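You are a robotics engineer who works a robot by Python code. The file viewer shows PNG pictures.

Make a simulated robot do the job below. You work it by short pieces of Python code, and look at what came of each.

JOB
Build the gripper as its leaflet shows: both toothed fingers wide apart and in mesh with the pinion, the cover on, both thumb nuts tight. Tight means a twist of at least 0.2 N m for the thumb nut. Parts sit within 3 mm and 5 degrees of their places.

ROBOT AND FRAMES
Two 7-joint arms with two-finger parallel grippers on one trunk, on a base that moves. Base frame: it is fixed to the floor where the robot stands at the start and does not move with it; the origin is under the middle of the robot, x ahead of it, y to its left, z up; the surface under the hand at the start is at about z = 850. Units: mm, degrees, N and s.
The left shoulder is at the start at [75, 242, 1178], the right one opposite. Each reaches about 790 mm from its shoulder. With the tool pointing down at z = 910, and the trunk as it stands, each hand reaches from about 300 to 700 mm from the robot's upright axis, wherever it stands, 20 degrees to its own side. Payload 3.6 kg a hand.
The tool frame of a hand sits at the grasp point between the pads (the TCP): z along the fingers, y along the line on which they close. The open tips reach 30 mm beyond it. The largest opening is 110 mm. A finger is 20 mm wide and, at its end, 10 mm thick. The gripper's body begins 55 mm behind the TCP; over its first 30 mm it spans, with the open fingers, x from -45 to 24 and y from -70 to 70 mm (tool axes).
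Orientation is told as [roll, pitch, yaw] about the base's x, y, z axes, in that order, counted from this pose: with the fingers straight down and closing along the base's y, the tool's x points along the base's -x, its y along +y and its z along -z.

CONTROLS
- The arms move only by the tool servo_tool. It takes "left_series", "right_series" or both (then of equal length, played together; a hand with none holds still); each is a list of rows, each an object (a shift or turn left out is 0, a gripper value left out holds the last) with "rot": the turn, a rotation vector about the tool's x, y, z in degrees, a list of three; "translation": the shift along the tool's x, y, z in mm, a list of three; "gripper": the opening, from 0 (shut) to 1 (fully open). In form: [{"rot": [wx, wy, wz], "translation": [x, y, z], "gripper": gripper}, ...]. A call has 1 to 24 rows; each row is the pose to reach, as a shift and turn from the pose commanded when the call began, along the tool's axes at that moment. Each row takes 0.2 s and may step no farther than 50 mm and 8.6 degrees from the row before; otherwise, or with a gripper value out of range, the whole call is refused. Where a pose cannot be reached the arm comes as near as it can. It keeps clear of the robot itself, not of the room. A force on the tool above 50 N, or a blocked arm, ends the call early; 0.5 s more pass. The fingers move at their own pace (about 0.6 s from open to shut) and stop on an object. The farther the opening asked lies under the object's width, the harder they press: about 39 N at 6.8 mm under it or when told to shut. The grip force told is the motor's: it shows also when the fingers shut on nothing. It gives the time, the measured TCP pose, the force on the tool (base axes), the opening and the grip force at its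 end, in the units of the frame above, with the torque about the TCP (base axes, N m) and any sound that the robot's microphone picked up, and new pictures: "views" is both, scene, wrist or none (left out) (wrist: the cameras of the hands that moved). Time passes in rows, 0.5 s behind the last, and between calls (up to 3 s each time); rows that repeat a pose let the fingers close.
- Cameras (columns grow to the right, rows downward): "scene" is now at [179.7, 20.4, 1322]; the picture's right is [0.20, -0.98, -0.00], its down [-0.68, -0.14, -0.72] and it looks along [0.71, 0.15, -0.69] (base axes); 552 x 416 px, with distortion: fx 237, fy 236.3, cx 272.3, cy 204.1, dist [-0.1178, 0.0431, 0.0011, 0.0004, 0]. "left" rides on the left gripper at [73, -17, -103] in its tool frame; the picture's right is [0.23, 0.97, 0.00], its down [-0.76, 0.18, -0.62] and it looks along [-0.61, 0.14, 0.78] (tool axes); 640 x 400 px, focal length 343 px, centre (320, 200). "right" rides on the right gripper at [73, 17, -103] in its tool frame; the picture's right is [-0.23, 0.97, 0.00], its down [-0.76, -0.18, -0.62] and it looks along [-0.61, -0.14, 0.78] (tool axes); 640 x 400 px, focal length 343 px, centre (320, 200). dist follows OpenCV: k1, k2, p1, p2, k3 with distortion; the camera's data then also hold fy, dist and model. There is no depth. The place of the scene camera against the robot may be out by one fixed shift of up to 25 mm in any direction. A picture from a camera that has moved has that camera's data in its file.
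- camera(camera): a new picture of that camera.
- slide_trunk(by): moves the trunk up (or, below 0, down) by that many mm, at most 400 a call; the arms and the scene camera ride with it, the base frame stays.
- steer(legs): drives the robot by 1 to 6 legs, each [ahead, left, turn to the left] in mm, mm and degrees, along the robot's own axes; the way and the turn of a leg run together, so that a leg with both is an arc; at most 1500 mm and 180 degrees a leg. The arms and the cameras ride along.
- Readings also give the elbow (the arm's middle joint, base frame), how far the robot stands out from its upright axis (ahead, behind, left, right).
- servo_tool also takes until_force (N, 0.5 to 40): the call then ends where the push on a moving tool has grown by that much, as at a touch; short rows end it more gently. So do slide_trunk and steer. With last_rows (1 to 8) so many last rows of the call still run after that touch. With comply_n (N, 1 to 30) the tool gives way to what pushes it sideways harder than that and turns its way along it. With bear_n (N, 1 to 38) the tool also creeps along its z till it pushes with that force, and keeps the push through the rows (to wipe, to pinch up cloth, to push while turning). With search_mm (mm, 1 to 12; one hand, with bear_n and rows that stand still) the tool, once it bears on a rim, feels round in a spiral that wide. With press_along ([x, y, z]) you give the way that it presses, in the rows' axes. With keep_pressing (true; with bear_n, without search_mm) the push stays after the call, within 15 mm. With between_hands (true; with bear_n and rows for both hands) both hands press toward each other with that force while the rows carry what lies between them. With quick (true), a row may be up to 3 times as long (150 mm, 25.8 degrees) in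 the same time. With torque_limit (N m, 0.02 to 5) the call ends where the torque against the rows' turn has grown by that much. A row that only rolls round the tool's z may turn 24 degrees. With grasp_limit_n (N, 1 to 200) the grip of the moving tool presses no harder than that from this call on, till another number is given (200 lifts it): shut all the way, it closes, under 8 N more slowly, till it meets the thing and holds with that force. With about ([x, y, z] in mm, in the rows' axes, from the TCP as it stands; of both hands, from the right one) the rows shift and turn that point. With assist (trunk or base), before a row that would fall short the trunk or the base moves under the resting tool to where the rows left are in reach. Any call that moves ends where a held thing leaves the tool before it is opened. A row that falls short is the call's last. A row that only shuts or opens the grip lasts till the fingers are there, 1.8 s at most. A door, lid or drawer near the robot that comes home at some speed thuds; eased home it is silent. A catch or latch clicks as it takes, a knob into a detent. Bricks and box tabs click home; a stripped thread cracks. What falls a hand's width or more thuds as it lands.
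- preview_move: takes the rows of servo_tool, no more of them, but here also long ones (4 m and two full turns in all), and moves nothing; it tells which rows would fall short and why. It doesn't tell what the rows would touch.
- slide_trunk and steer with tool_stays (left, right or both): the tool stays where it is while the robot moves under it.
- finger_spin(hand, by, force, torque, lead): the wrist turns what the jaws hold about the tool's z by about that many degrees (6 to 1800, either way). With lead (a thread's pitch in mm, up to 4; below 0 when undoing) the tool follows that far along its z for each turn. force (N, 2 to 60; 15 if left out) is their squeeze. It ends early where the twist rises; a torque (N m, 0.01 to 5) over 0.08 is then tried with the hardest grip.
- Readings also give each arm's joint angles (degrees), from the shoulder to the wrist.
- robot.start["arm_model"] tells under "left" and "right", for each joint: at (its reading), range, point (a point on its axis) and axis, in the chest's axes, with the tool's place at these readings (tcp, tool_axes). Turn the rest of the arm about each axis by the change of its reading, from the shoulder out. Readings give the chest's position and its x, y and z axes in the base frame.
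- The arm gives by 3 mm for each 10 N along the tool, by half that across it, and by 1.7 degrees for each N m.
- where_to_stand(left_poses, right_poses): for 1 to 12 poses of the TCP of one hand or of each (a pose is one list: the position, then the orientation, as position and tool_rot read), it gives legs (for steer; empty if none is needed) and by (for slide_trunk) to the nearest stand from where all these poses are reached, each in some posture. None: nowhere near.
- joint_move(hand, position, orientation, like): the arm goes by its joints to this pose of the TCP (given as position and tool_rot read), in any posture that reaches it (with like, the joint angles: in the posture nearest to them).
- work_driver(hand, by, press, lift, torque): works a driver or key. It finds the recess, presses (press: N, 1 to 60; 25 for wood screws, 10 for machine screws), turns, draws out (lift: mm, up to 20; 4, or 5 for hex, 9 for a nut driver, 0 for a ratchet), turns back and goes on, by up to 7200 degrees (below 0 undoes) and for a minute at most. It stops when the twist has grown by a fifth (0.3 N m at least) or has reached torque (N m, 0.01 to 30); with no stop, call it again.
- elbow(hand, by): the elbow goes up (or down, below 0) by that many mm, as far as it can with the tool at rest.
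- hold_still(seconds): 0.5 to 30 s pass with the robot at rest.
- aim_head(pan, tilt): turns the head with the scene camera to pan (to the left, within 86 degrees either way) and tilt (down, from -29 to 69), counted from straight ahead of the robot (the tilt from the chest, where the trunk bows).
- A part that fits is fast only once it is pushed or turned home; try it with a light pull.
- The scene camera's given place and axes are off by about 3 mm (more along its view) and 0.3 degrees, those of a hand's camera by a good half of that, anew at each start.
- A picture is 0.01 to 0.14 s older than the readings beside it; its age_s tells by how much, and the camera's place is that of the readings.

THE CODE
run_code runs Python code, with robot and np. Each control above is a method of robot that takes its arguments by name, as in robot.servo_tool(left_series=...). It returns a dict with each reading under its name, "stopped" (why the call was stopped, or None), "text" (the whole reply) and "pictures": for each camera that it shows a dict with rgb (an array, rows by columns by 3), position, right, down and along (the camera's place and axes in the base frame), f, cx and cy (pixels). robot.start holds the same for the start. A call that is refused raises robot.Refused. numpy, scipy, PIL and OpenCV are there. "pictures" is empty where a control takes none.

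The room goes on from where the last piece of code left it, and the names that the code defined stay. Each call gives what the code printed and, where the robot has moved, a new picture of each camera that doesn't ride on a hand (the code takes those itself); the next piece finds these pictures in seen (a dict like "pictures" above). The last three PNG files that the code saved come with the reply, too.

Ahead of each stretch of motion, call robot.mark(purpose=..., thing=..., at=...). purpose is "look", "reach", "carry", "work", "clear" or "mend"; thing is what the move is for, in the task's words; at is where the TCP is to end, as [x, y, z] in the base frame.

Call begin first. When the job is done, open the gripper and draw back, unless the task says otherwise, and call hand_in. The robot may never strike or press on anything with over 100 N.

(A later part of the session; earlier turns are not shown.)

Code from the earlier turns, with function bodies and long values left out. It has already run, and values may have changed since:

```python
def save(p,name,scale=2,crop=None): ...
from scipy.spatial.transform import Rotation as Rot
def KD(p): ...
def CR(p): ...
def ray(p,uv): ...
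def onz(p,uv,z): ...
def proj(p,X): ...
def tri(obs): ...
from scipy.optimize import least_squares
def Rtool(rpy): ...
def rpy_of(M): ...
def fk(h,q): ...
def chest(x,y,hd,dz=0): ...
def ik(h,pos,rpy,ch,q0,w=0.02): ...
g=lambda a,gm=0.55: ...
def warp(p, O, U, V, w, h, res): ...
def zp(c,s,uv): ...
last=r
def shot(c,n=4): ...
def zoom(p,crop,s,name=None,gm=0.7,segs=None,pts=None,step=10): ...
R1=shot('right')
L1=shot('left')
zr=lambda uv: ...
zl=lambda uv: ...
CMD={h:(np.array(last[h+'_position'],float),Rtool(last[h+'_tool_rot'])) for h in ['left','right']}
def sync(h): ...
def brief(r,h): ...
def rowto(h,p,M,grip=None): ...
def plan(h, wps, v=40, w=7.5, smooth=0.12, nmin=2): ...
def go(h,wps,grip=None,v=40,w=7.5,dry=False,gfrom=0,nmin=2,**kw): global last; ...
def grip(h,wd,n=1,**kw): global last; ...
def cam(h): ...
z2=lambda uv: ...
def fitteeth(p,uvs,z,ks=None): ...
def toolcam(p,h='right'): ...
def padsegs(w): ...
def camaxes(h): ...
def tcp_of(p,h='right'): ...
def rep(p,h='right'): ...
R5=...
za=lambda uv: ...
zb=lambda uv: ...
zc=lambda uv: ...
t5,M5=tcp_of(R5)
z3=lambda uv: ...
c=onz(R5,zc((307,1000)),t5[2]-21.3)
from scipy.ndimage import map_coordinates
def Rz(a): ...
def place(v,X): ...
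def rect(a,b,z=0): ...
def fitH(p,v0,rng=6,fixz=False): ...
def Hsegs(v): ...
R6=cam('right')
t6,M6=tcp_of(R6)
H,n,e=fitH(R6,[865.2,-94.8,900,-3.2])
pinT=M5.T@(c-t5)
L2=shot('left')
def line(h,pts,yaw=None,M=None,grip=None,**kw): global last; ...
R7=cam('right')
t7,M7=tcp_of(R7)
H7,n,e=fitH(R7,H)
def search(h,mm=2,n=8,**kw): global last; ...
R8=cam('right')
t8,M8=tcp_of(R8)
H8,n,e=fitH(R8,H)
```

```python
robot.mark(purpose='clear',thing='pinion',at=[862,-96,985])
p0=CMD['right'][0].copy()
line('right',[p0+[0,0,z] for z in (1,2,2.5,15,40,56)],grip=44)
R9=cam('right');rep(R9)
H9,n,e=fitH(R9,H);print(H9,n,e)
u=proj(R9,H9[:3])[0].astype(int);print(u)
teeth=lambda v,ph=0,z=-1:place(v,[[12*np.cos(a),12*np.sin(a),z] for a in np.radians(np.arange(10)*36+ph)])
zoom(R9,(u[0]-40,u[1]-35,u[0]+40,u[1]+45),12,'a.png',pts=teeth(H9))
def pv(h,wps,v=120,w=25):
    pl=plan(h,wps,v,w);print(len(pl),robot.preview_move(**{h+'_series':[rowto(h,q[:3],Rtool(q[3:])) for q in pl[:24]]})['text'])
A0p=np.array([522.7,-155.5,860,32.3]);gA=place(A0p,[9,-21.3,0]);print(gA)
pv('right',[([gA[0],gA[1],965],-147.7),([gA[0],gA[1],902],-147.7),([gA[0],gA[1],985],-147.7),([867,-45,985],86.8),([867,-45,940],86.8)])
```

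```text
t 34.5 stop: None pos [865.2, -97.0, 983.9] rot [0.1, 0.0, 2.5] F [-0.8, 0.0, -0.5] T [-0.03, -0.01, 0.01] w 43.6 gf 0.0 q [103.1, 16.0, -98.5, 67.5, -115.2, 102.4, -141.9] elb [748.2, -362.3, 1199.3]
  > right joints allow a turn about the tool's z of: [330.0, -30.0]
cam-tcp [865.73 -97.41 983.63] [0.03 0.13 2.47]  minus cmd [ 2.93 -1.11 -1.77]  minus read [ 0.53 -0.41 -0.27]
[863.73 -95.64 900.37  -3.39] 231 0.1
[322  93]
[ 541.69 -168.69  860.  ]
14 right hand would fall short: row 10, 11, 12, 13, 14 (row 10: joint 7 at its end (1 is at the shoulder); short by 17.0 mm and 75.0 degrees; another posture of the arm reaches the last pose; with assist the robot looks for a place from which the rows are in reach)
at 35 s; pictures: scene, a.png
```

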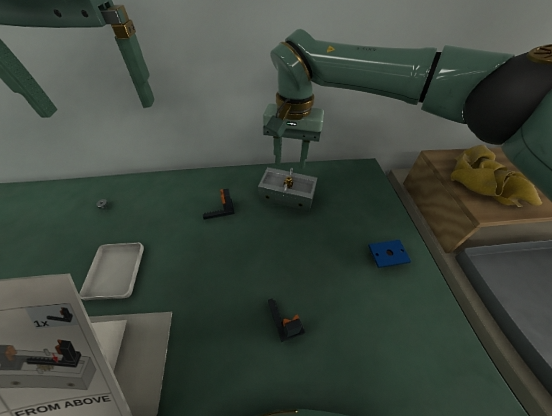

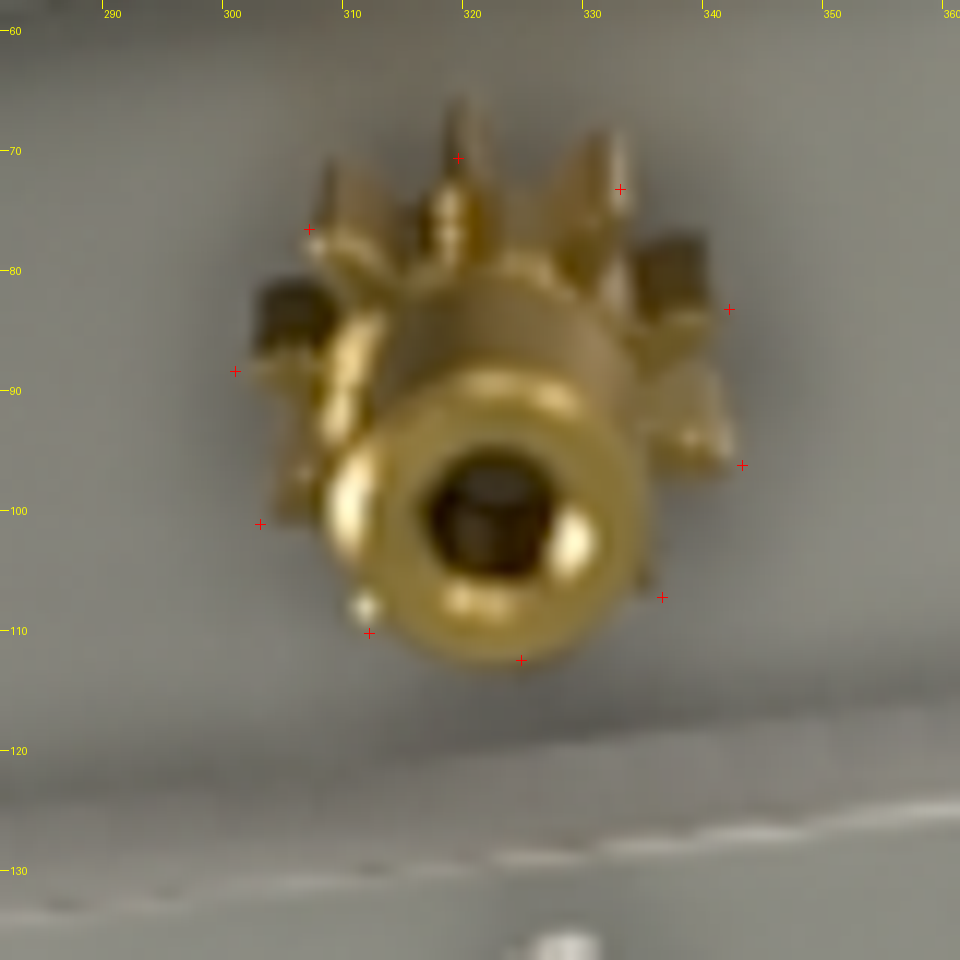

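```python
def unwrap(rows):
    prev=np.zeros(3)
    for r_ in rows:
        v=np.array(r_['rot']);n=np.linalg.norm(v)
        if n>1e-6:
            v=min([v,v*(n-360)/n,v*(n+360)/n],key=lambda x:np.linalg.norm(x-prev))
        r_['rot']=[float(x) for x in v];prev=v
    return rows
def pv(h,wps,v=120,w=25):
    pl=plan(h,wps,v,w);print(len(pl),robot.preview_move(**{h+'_series':unwrap([rowto(h,q[:3],Rtool(q[3:])) for q in pl[:24]])})['text'])
CMD['right']=(np.array([865.4,-97.2,983.8]),CMD['right'][1])
pv('right',[([gA[0],gA[1],965],-147.7),([gA[0],gA[1],902],-147.7),([gA[0],gA[1],985],-147.7),([867,-45,985],86.8),([867,-45,940],86.8)],80,18)
ch=(np.array(last['chest position']),np.array(last['chest axes']).T)
q=np.array(last['right_joint angles'])
for qq in plan('right',[([gA[0],gA[1],965],-147.7),([gA[0],gA[1],902],-147.7),([gA[0],gA[1],985],-147.7),([867,-45,985],86.8),([867,-45,940],86.8)],120,25):
    q,e,pts=ik('right',qq[:3],qq[3:],ch,q);print(qq.round(0),q.round(0),round(e,1),pts[3].round(0))
```

```text
19 every row is in reach
[ 839. -103.  982.    0.    0.  -10.] [ 102.   19.  -97.   76. -118.  103. -124.] 0.0 [ 753. -379. 1193.]
[ 786. -115.  979.    0.    0.  -35.] [  99.   24.  -92.   92. -124.  107.  -89.] 0.0 [ 756. -403. 1180.]
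[ 733. -127.  976.    0.    0.  -59.] [  95.   26.  -88.  105. -130.  112.  -57.] 0.0 [ 756. -415. 1160.]
[ 679. -138.  973.    0.    0.  -84.] [  90.   26.  -83.  116. -136.  118.  -25.] 0.0 [ 754. -417. 1136.]
[ 626. -150.  970.    0.    0. -108.] [  84.   24.  -79.  125. -144.  127.    5.] 0.0 [ 748. -407. 1107.]
[ 575. -161.  962.    0.    0. -132.] [  77.   20.  -78.  133. -153.  136.   32.] 0.0 [ 737. -389. 1074.]
[ 546. -168.  953.    0.    0. -146.] [  74.   17.  -79.  137. -160.  142.   47.] 0.0 [ 727. -375. 1053.]
[ 564. -160.  964.    0.    0. -156.] [  74.   17.  -75.  134. -160.  144.   52.] 0.0 [ 729. -378. 1057.]
[ 617. -140.  985.    0.    0. -177.] [  76.   18.  -69.  125. -161.  148.   59.] 0.0 [ 734. -383. 1070.]
[ 681. -116.  985.    0.    0. -201.] [  77.   18.  -67.  111. -164.  147.   70.] 0.0 [ 736. -382. 1074.]
[ 744.  -92.  985.    0.    0. -226.] [  79.   15.  -65.   96. -164.  142.   85.] 0.0 [ 737. -367. 1085.]
[ 808.  -67.  985.    0.    0. -251.] [  82.   10.  -64.   76. -164.  137.   99.] 0.0 [ 735. -337. 1101.]
[ 863.  -46.  969.    0.    0. -272.] [  84.    2.  -62.   53. -164.  127.  112.] 0.0 [ 723. -295. 1113.]
[ 867.  -45.  940.    0.    0. -273.] [  82.    1.  -62.   50. -164.  123.  114.] 0.0 [ 717. -291. 1100.]
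at 35 s; pictures: scene
```

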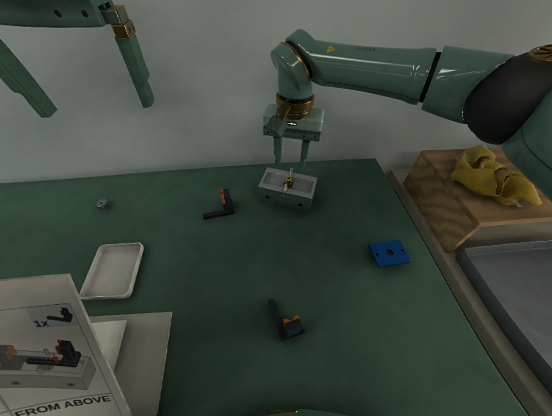

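```python
robot.mark(purpose='reach',thing='first toothed finger',at=[541.7,-168.7,905])
go('right',[([gA[0],gA[1],952],-147.7)],grip=48,w=8.2)
RA1=cam('right');rep(RA1)
def Fsegs(v):
    tx=30.5+6.283*np.arange(7)
    o=[[0,-42.4,0],[0,0,0],[74.5,0,0],[74.5,-8.5,0]]
    for x in tx[::-1]: o+=[[x+2,-8.5,0],[x+.5,-13,0],[x-.5,-13,0],[x-2,-8.5,0]]
    o+=[[23,-8.5,0],[23,-42.4,0],[0,-42.4,0]]
    top=[[2.6,-10.2,48],[15.1,-10.2,48],[15.1,-32.2,48],[2.6,-32.2,48],[2.6,-10.2,48]]
    return [place(v,o),place(v,top)]
zoom(RA1,(200,0,440,200),5,'a.png',.55,segs=Fsegs(A0p))
```

```text
t 39.0 stop: None pos [539.2, -168.1, 951.1] rot [0.1, 0.2, -147.8] F [-0.7, -0.6, 0.0] T [0.03, -0.05, -0.02] w 47.7 gf 0.0 q [82.9, 16.7, -86.9, 137.5, -145.3, 124.7, 65.1] elb [741.5, -368.3, 1095.1]
  > right joints allow a turn about the tool's z of: [60.0, -20.0]
cam-tcp [ 539.52 -167.14  950.23] [   0.04    0.29 -147.83]  minus cmd [-2.17  1.56 -1.77]  minus read [ 0.32  0.96 -0.87]
at 39 s; pictures: scene, a.png
```

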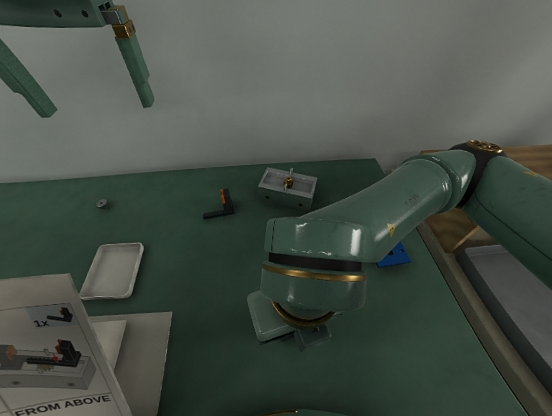

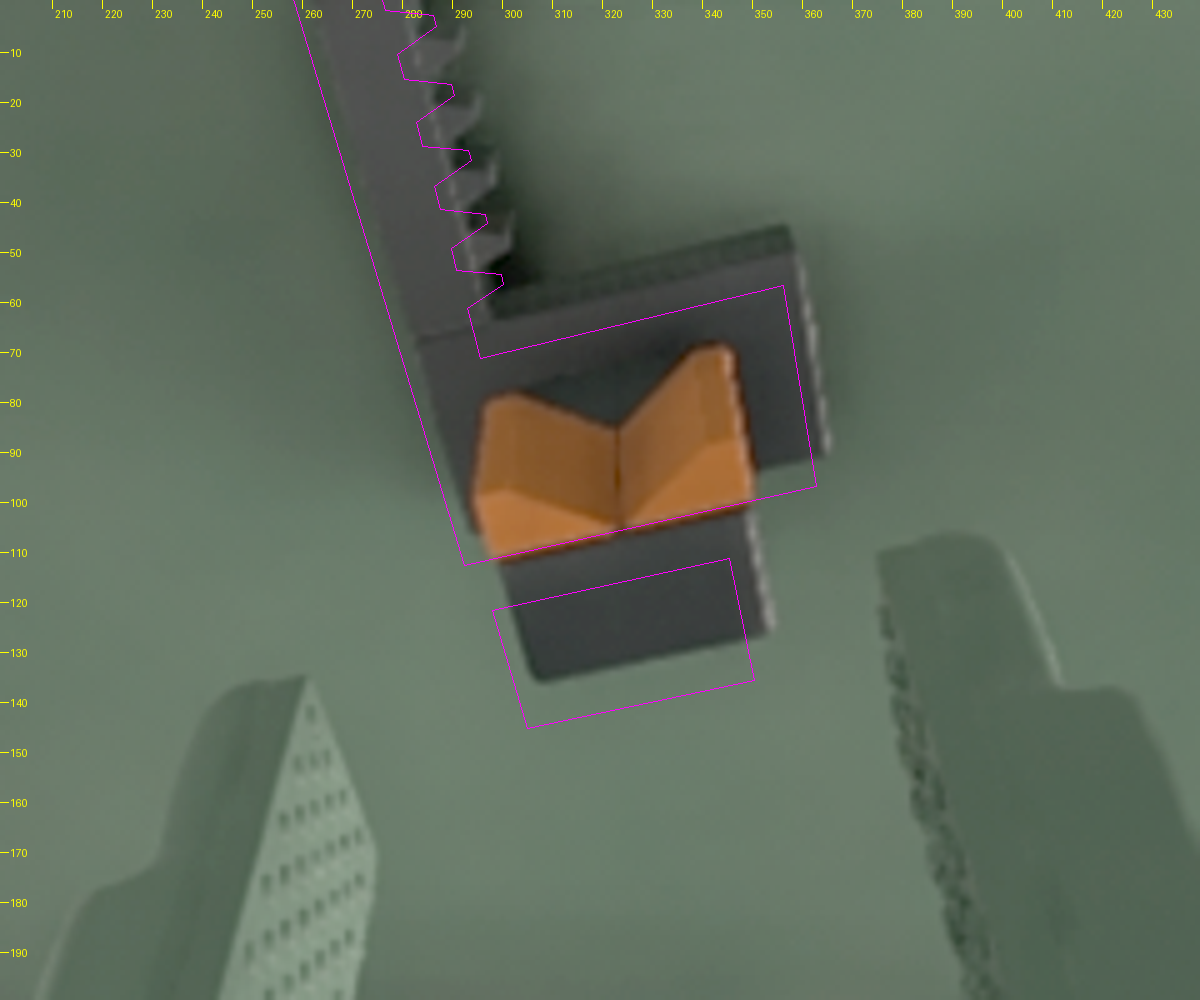

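```python
def fitpts(p,X,uv,v0,zw=0.05):
    uv=np.array(uv)
    s=least_squares(lambda w:np.r_[(proj(p,place(w,X))-uv).ravel(),zw*(w[2]-v0[2])],np.array(v0,float))
    return s.x,s.fun[:-1].reshape(-1,2).round(1)
zz=lambda uv:zp((200,0),5,uv)
uv=[zz(u) for u in [(800,250),(832,452),(470,535),(413,340),(533,684),(776,635),(497,565),(752,510)]]
FX=[[23,-42.4,0],[0,-42.4,0],[0,0,0],[23,0,0],[2.6,-10.2,48],[2.6,-32.2,48],[15.1,-10.2,48],[15.1,-32.2,48]]
A1,res=fitpts(RA1,FX,uv,A0p,5);print(A1,res.tolist())
loc=lambda v,X:(np.array(X)-v[:3])@Rz(v[3])
print([loc(A1,onz(RA1,u,860)) for u in uv[:4]+[zz((312,0))]+[zz(t) for t in [(512,240),(497,172),(481,102),(463,32)]]])
print([loc(A1,onz(RA1,u,908)) for u in uv[4:]+[zz((472,497)),zz((748,437))]])
print(loc(A1,onz(RA1,zz((788,224)),850)))
gA=place(A1,[9,-21.2,0]);print(gA)
```

```text
[ 527.19 -155.14  860.01   32.07] [[-0.4, -1.2], [-0.5, -0.1], [0.5, -0.9], [0.6, -0.8], [1.1, 0.7], [-1.3, 0.9], [1.5, 0.2], [-1.3, 0.6]]
[array([ 22.36, -42.52,  -0.01]), array([ -0.15, -42.7 ,  -0.01]), array([-0.45,  0.42, -0.01]), array([22.64,  0.42, -0.01]), array([56.15,  0.58, -0.01]), array([ 30.23, -12.85,  -0.01]), array([ 37.02, -13.05,  -0.01]), array([ 43.71, -13.18,  -0.01]), array([ 50.15, -13.11,  -0.01])]
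[array([ 3.09, -9.77, 47.99]), array([  2.92, -32.89,  47.99]), array([15.32, -9.58, 47.99]), array([ 15.24, -32.79,  47.99]), array([21.91, -9.11, 47.99]), array([ 21.73, -33.57,  47.99])]
[ 22.58 -42.12 -10.01]
[ 546.07 -168.33  860.01]
at 39 s; pictures: none, as the robot has not moved
```

```python
go('right',[([547.5,-168.9,935],-147.8),([547.5,-168.9,906.8],-147.8)],grip=40,v=22)
RA2=cam('right');rep(RA2)
zoom(RA2,(200,0,440,230),4.5,'a.png',.55,segs=Fsegs(A1))
if not last['stopped']:
    grip('right',0)
    RA3=cam('right');rep(RA3)
    zoom(RA3,(220,0,400,230),6,'b.png',.55)
```

```text
t 40.1 stop: None pos [545.7, -167.5, 905.6] rot [0.1, 0.1, -147.8] F [0.0, 0.3, 0.5] T [-0.01, 0.02, 0.0] w 39.5 gf 0.0 q [80.7, 18.9, -94.7, 134.8, -148.5, 116.3, 66.3] elb [737.6, -381.1, 1084.5]
  > right joints allow a turn about the tool's z of: [120.0, -120.0]
cam-tcp [ 546.33 -168.56  904.89] [   0.16    0.13 -147.75]  minus cmd [-1.17  0.34 -1.91]  minus read [ 0.63 -1.06 -0.71]
t 41.1 stop: None pos [546.2, -167.3, 905.6] rot [0.2, 0.1, -147.8] F [0.7, 0.4, 0.7] T [-0.05, -0.04, -0.02] w 23.8 gf 38.4 q [80.7, 18.9, -94.7, 134.7, -148.5, 116.3, 66.2] elb [737.6, -381.1, 1084.5]
  > left_mean force: [-0.01, -0.12, -0.05]
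  > right_mean force: [0.18, -0.27, 1.13]
  > right joints allow a turn about the tool's z of: [120.0, -120.0]
cam-tcp [ 546.8  -168.41  904.88] [   0.25    0.12 -147.75]  minus cmd [-0.7   0.49 -1.92]  minus read [ 0.6  -1.11 -0.72]
at 41 s; pictures: scene, a.png, b.png
```

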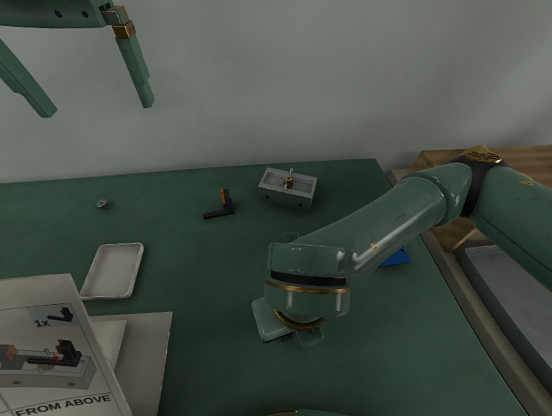

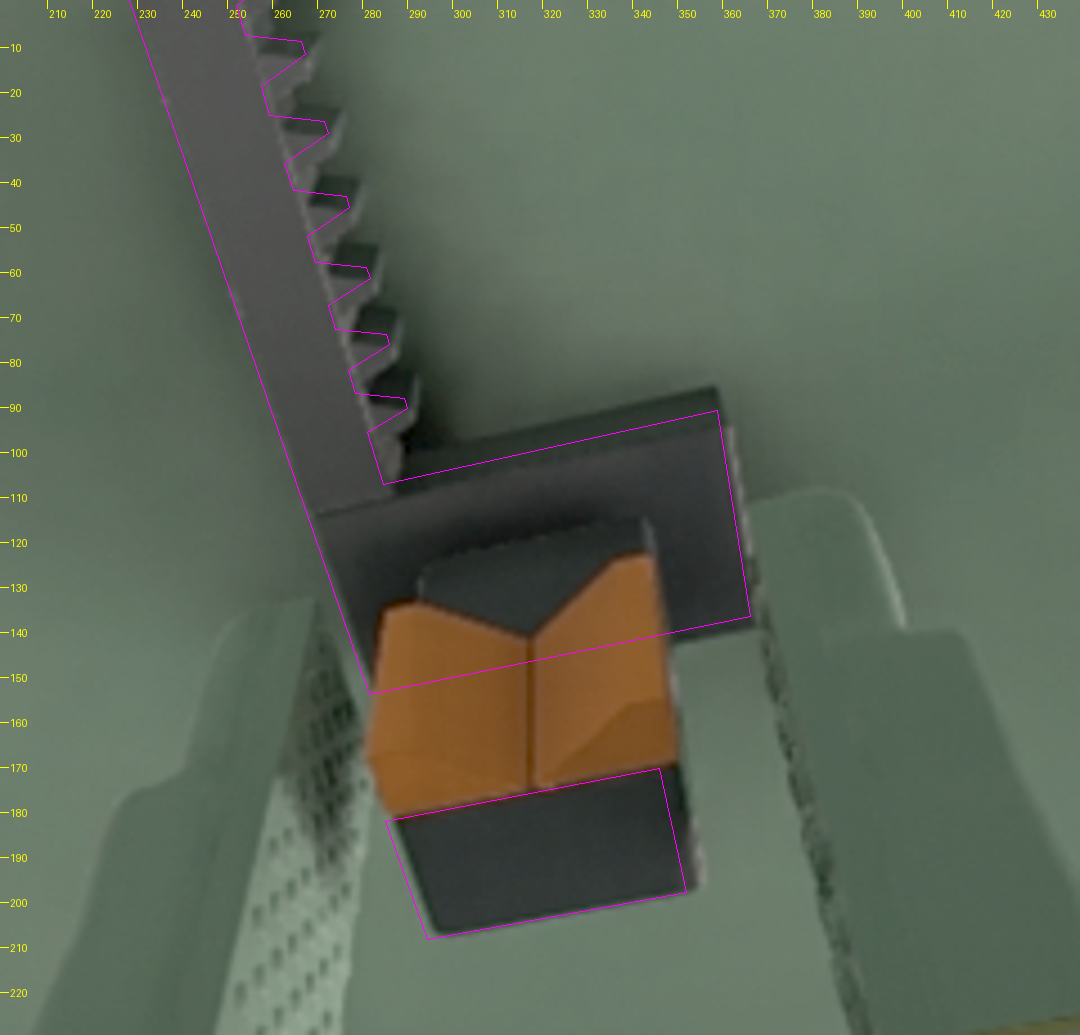

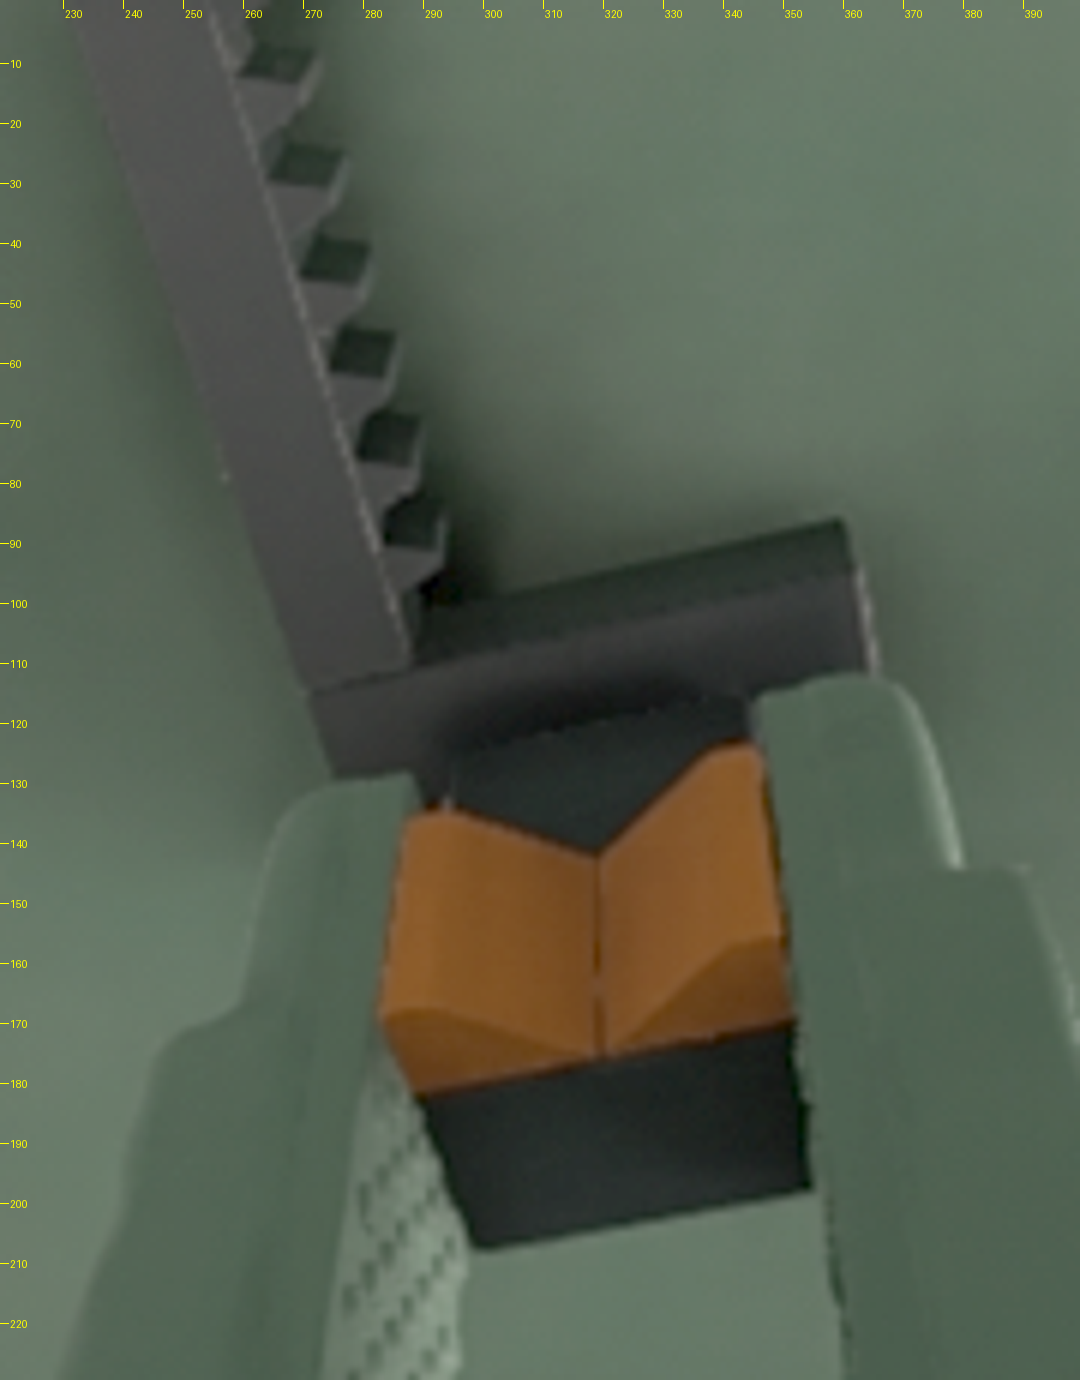

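```python
zz=lambda uv:zp((220,0),6,uv)
tA,MA=tcp_of(RA3)
T=lambda uv,z:MA.T@(onz(RA3,zz(uv),z)-tA)
for z in (860,862):
    print(z,'seamL',T((305,693),z),'frontR',T((863,566),z),'bottomR',T((842,518),z-10),'back edge',T((72,0),z),'root',T((210,0),z),T((415,668),z))
    print([T(u,z)[:2] for u in [(446,562),(417,478),(391,391),(364,296),(335,197),(306,95)]])
z4=lambda uv:zp((200,0),4.5,uv)
print('foot len',np.linalg.norm(onz(RA2,z4((733,422)),860)-onz(RA2,z4((763,627)),860)))
robot.mark(purpose='carry',thing='first toothed finger',at=[867,-46,935])
H=np.array([864.2,-95.3,900,-3.4])
pA=place(H,[0,49,0]);print(pA)
go('right',[([552,-166,955],-147.8),([640,-135,985],-170),([pA[0],pA[1],985],86.6),([pA[0],pA[1],972],86.6)],w=8.2)
RA4=cam('right');rep(RA4);save(RA4,'a.png',2)
```

```text
860 seamL [ 11.75 -20.67  44.81] frontR [11.9  22.44 45.  ] bottomR [11.94 21.8  55.  ] back edge [ 59.17 -20.33  44.91] root [ 57.21 -11.92  44.94] [ 11.78 -11.9   44.85]
[array([19.18, -7.36]), array([25.58, -7.71]), array([31.82, -7.77]), array([38.25, -7.74]), array([44.6 , -7.77]), array([50.78, -7.75])]
862 seamL [ 12.58 -20.16  42.82] frontR [12.72 22.36 43.  ] bottomR [12.71 21.74 53.  ] back edge [ 59.35 -19.82  42.91] root [ 57.42 -11.53  42.95] [ 12.6  -11.51  42.85]
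[array([19.9 , -7.04]), array([26.22, -7.37]), array([32.37, -7.44]), array([38.71, -7.41]), array([44.98, -7.44]), array([51.08, -7.41])]
foot len 23.02061223344678
[867.11 -46.39 900.  ]
t 46.1 stop: None pos [866.8, -45.0, 970.6] rot [-0.3, -0.1, 86.5] F [-0.3, -0.3, -0.4] T [0.02, 0.0, 0.03] w 23.8 gf 39.0 q [91.0, 4.4, -76.8, 52.4, -143.1, 116.6, 122.6] elb [729.8, -300.5, 1142.3]
  > right joints allow a turn about the tool's z of: [60.0, -300.0]
cam-tcp [867.39 -45.41 969.49] [-0.3  -0.   86.45]  minus cmd [ 0.29  0.98 -2.51]  minus read [ 0.59 -0.41 -1.11]
at 46 s; pictures: scene, a.png
```

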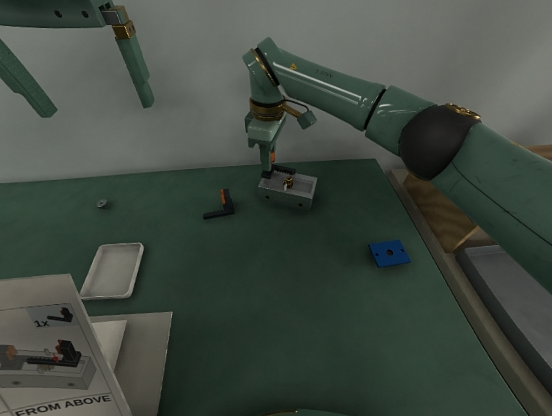

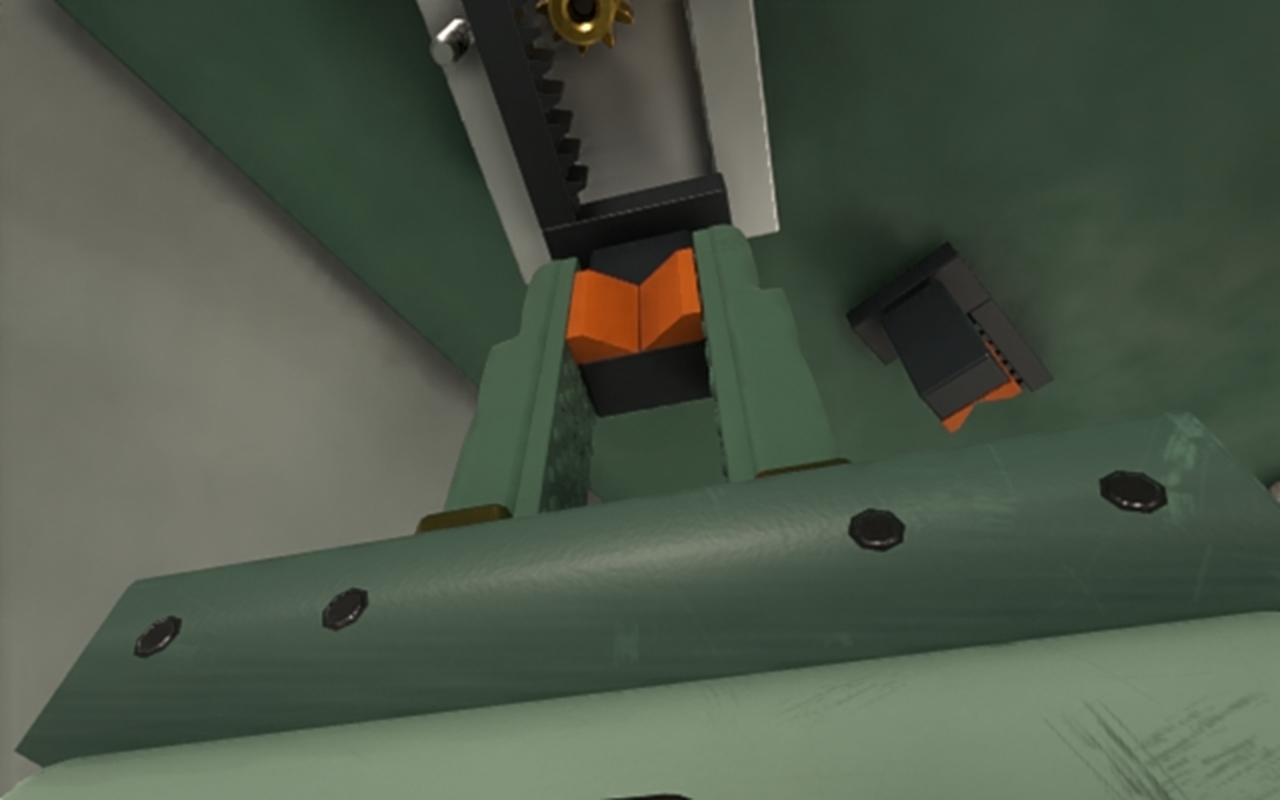

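```python
HS=1.013
_rect=rect
def fitH(p,v0,rng=6,fixz=False,extra=None,dbg=False):
    im=p['rgb'].astype(float);lum=(im[...,0]+im[...,2])/2;gr=(im[...,1]-lum)/(im[...,1]+5)
    c=np.array(rect(36*HS,64.5*HS),float);v=np.array(v0,float)
    for it in range(3):
        A=[];B=[];Q=[];E=[]
        for i in range(4):
            n=int(np.linalg.norm(c[i+1]-c[i])/1.)
            for t in np.linspace(.02,.98,n):
                X=c[i]+(c[i+1]-c[i])*t;e=(c[i+1]-c[i]);e/=np.linalg.norm(e);out=np.array([e[1],-e[0],0])
                u,u2,u3=proj(p,place(v,[X,X+e,X+out]));tg=(u2-u)/np.linalg.norm(u2-u);nn=np.array([tg[1],-tg[0]]);nn*=np.sign(nn@(u3-u))
                s=np.arange(-rng-3,rng+3.01,.25);q=u+s[:,None]*nn
                if q[:,0].min()<0 or q[:,1].min()<0 or q[:,0].max()>639 or q[:,1].max()>399: continue
                l=map_coordinates(lum,q[:,::-1].T,order=1);gg=map_coordinates(gr,q[:,::-1].T,order=1)
                d=l[8:-16]-l[16:-8];ok=(gg[:-24]<.1)&(gg[24:]>.12)&(l[:-24]>65)
                d=d*ok;k=np.argmax(d)
                if d[k]<18: continue
                lo=l[k+24];hi=l[k];mid=(lo+hi)/2
                j=k+24
                while j>k and l[j]<mid: j-=1
                so=s[j]+.25*(l[j]-mid)/max(l[j]-l[j+1],1e-6) if j<k+24 else s[k+12]
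                A.append(X);B.append(nn);Q.append(u+so*nn);E.append(i)
        A=np.array(A);B=np.array(B);Q=np.array(Q)
        def f(w):
            ex=[] if extra is None else np.tile(np.concatenate([proj(p,place(w,[X]))[0]-np.array(u) for X,u in extra]),10)
            return np.r_[((proj(p,place(w,A))-Q)*B).sum(1),ex,[(w[2]-v0[2])*(3 if fixz else .005)]*100]
        s=least_squares(f,v,loss='soft_l1',f_scale=.4);v=s.x;rng=3
    return v,np.bincount(E,minlength=4),np.median(np.abs(s.fun[:len(A)])).round(2)
def Hsegs(v): return [place(v,rect(36*HS,64.5*HS)),place(v,rect(21.5*HS,58.6*HS))]+[place(v,[[x,0,z0],[x,0,z1]]) for x,z0,z1 in((-29.2,0,18.5),(29.2,0,18.5),(0,-10,12))]
H4,n,e=fitH(RA4,H);print(H4,n,e)
t,M=tcp_of(RA4);print('housing centre in tool',M.T@(H4[:3]-t),'rel yaw',H4[3]+90-rpy_of(M)[2])
zoom(RA4,(200,0,400,150),7,'a.png',.6,segs=Hsegs(H4),pts=teeth(H4))
zoom(RA4,(220,0,400,230),6,'b.png',.55)
```

```text
[865.63 -96.65 897.33  -3.47] [ 0 72 12 55] 0.11
housing centre in tool [51.26 -1.04 72.17] rel yaw 0.07907509340995489
at 46 s; pictures: a.png, b.png
```

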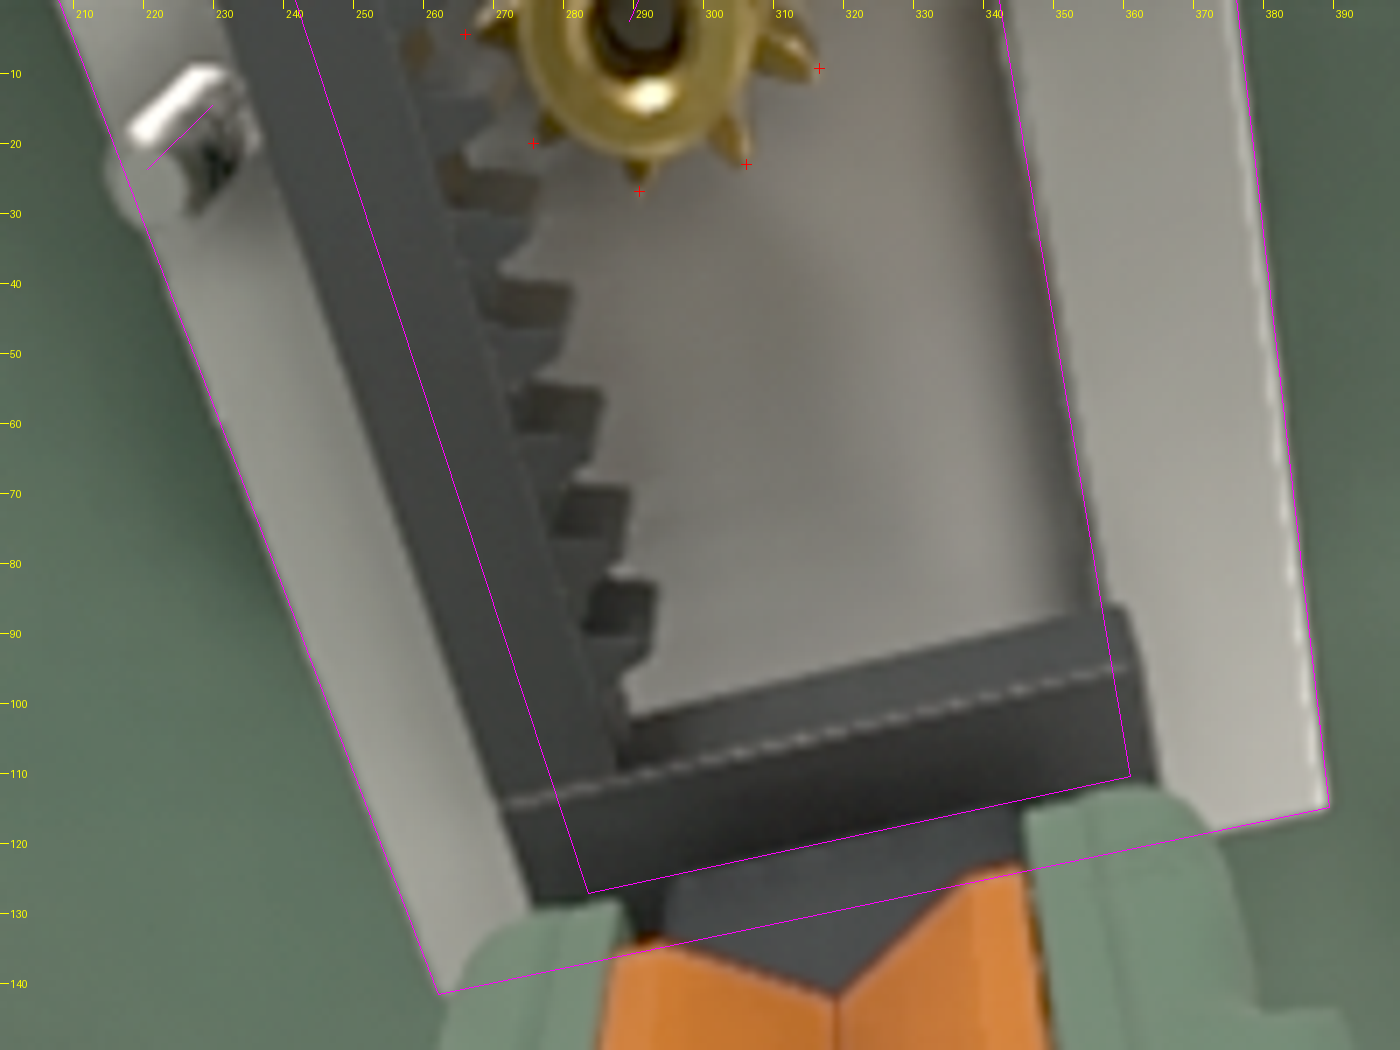

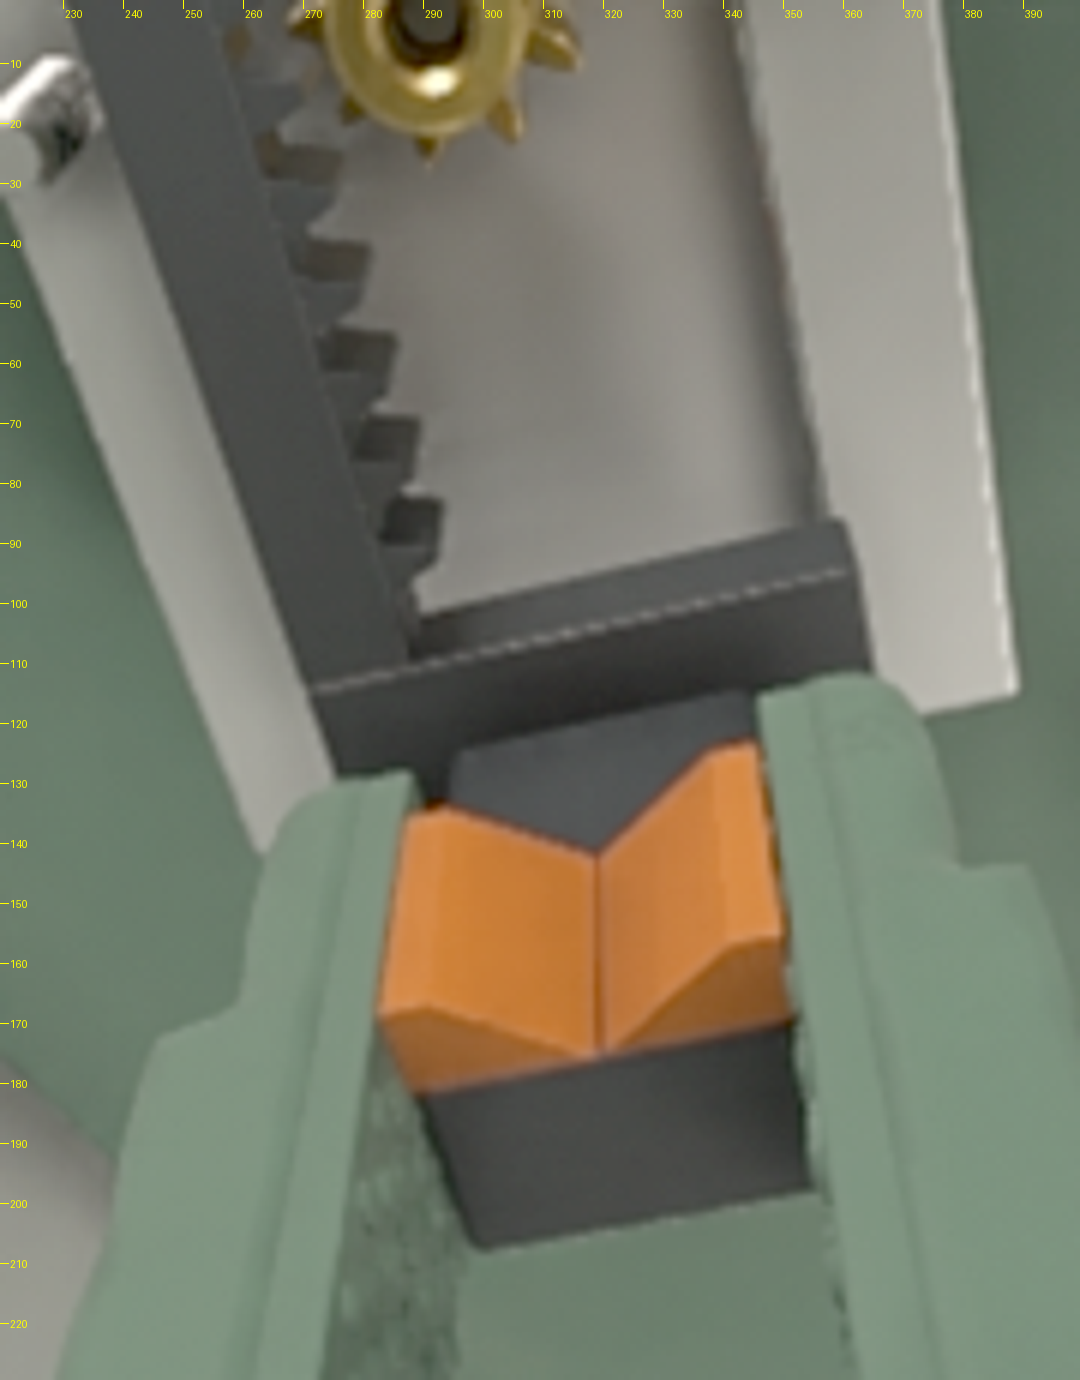

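```python
def rel(h,dps,dR=np.eye(3),**kw):
    p0,M0=CMD[h]
    return line(h,[p0+np.array(d) for d in dps],M=dR@M0,**kw)
def levelR(M,nT,dyaw=0):
    a=np.cross(M@nT,[0,0,1]);return Rz(dyaw)@Rot.from_rotvec(a).as_matrix()
nA=MA.T@np.array([0,0,1.])
dR=levelR(M,nA,0.08+0.15);print(np.degrees(Rot.from_matrix(dR).as_rotvec()))
refA=np.array([47.7,1.1,53.9])
d=H4[:3]+[0,0,3]-(t+dR@M@refA);print(d)
rel('right',[d*[.7,.7,.2],d*[1,1,.65],d],dR)
RA5=cam('right');rep(RA5)
H5,n,e=fitH(RA5,H4);print(H5,n,e)
t,M=tcp_of(RA5);print('offset',H5[:3]-(t+M@refA),'rel yaw',H5[3]+90-rpy_of(M)[2])
zoom(RA5,(200,0,400,150),7,'a.png',.6,segs=Hsegs(H5),pts=teeth(H5))
```

```text
[-0.09  0.55  0.23]
[  2.34  -3.59 -15.37]
t 47.0 stop: None pos [867.6, -49.5, 955.7] rot [0.5, 0.3, 87.0] F [0.5, 1.1, -0.3] T [0.03, 0.03, 0.02] w 23.8 gf 39.5 q [89.5, 4.5, -76.9, 51.5, -142.9, 115.3, 121.9] elb [730.1, -304.6, 1134.2]
  > right joints allow a turn about the tool's z of: [60.0, -300.0]
cam-tcp [868.36 -49.95 955.43] [ 0.52  0.25 86.81]  minus cmd [-1.08  0.02 -1.2 ]  minus read [ 0.76 -0.45 -0.27]
[865.57 -97.76 898.49  -3.46] [ 0 77  8 61] 0.09
offset [ 1.46 -0.04 -3.27] rel yaw -0.2690829799752379
at 47 s; pictures: scene, a.png
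```

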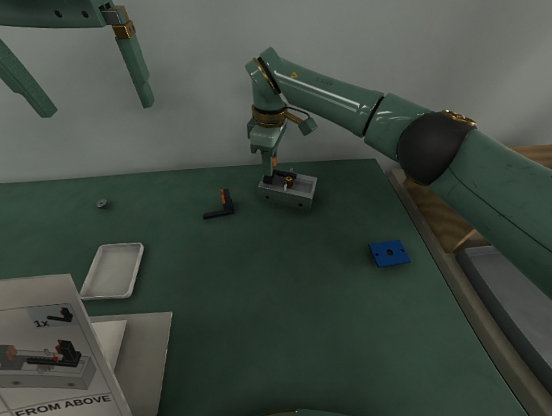

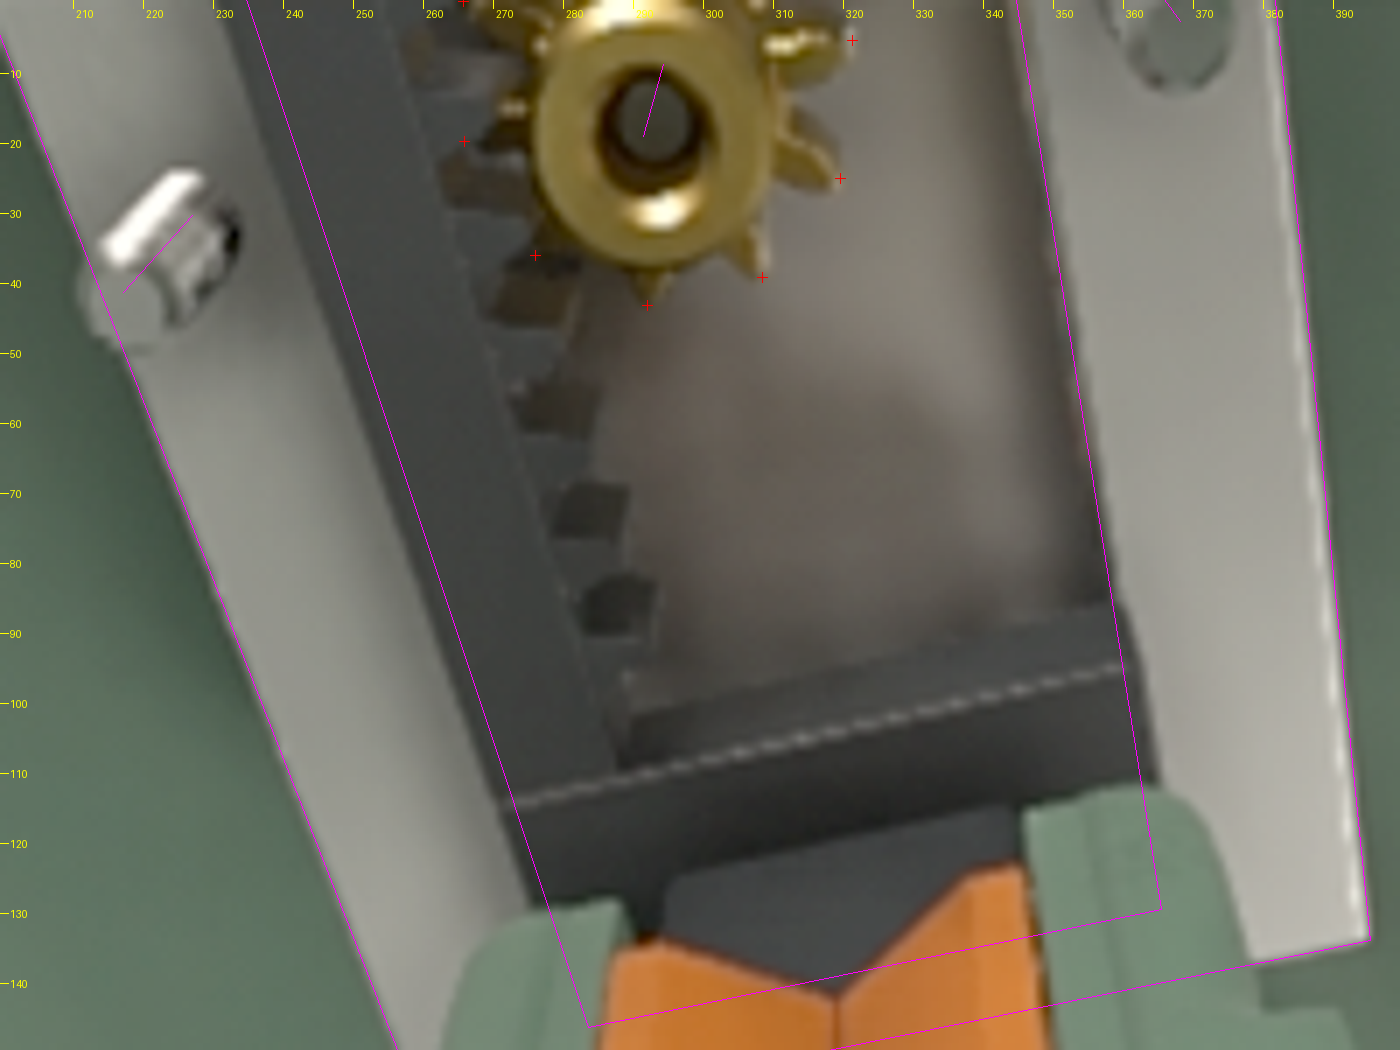

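```python
rel('right',[[1.35,.1,z] for z in (-.5,-1.5,-3,-4.5,-6.5,-9,-11.5,-14,-16)],Rz(-.12),until_force=5)
RA6=cam('right');rep(RA6)
H6,n,e=fitH(RA6,H5);print(H6,n,e)
t,M=tcp_of(RA6);print('offset',H6[:3]-(t+M@refA),'rel yaw',H6[3]+90-rpy_of(M)[2])
zoom(RA6,(200,0,410,170),6.5,'a.png',.6,segs=Hsegs(H6),pts=teeth(H6))
```

```text
t 49.7 stop: stopped in row 9 (right hand): the force on the tool changed by as much as was asked; the commanded pose now lies on the row's line, as far along as the tool got pos [868.6, -49.4, 941.3] rot [0.5, 0.2, 86.5] F [-2.4, -0.1, 0.1] T [0.03, 0.07, -0.11] w 23.8 gf 39.1 q [88.1, 4.0, -76.9, 50.1, -142.9, 113.5, 122.1] elb [724.3, -301.1, 1128.7]
  > right joints allow a turn about the tool's z of: [50.0, -300.0]
  > stopped in row 9 (right hand): the force on the tool changed by as much as was asked; the commanded pose now lies on the row's line, as far along as the tool got
cam-tcp [870.07 -49.39 940.33] [ 0.56  0.24 86.66]  minus cmd [ 1.47  0.01 -0.97]  minus read [ 1.47  0.01 -0.97]
[865.72 -98.4  897.19  -3.37] [ 0 76 10 61] 0.1
offset [ 0.07 -1.26 10.54] rel yaw -0.030471081534585664
at 50 s; pictures: scene, a.png
```

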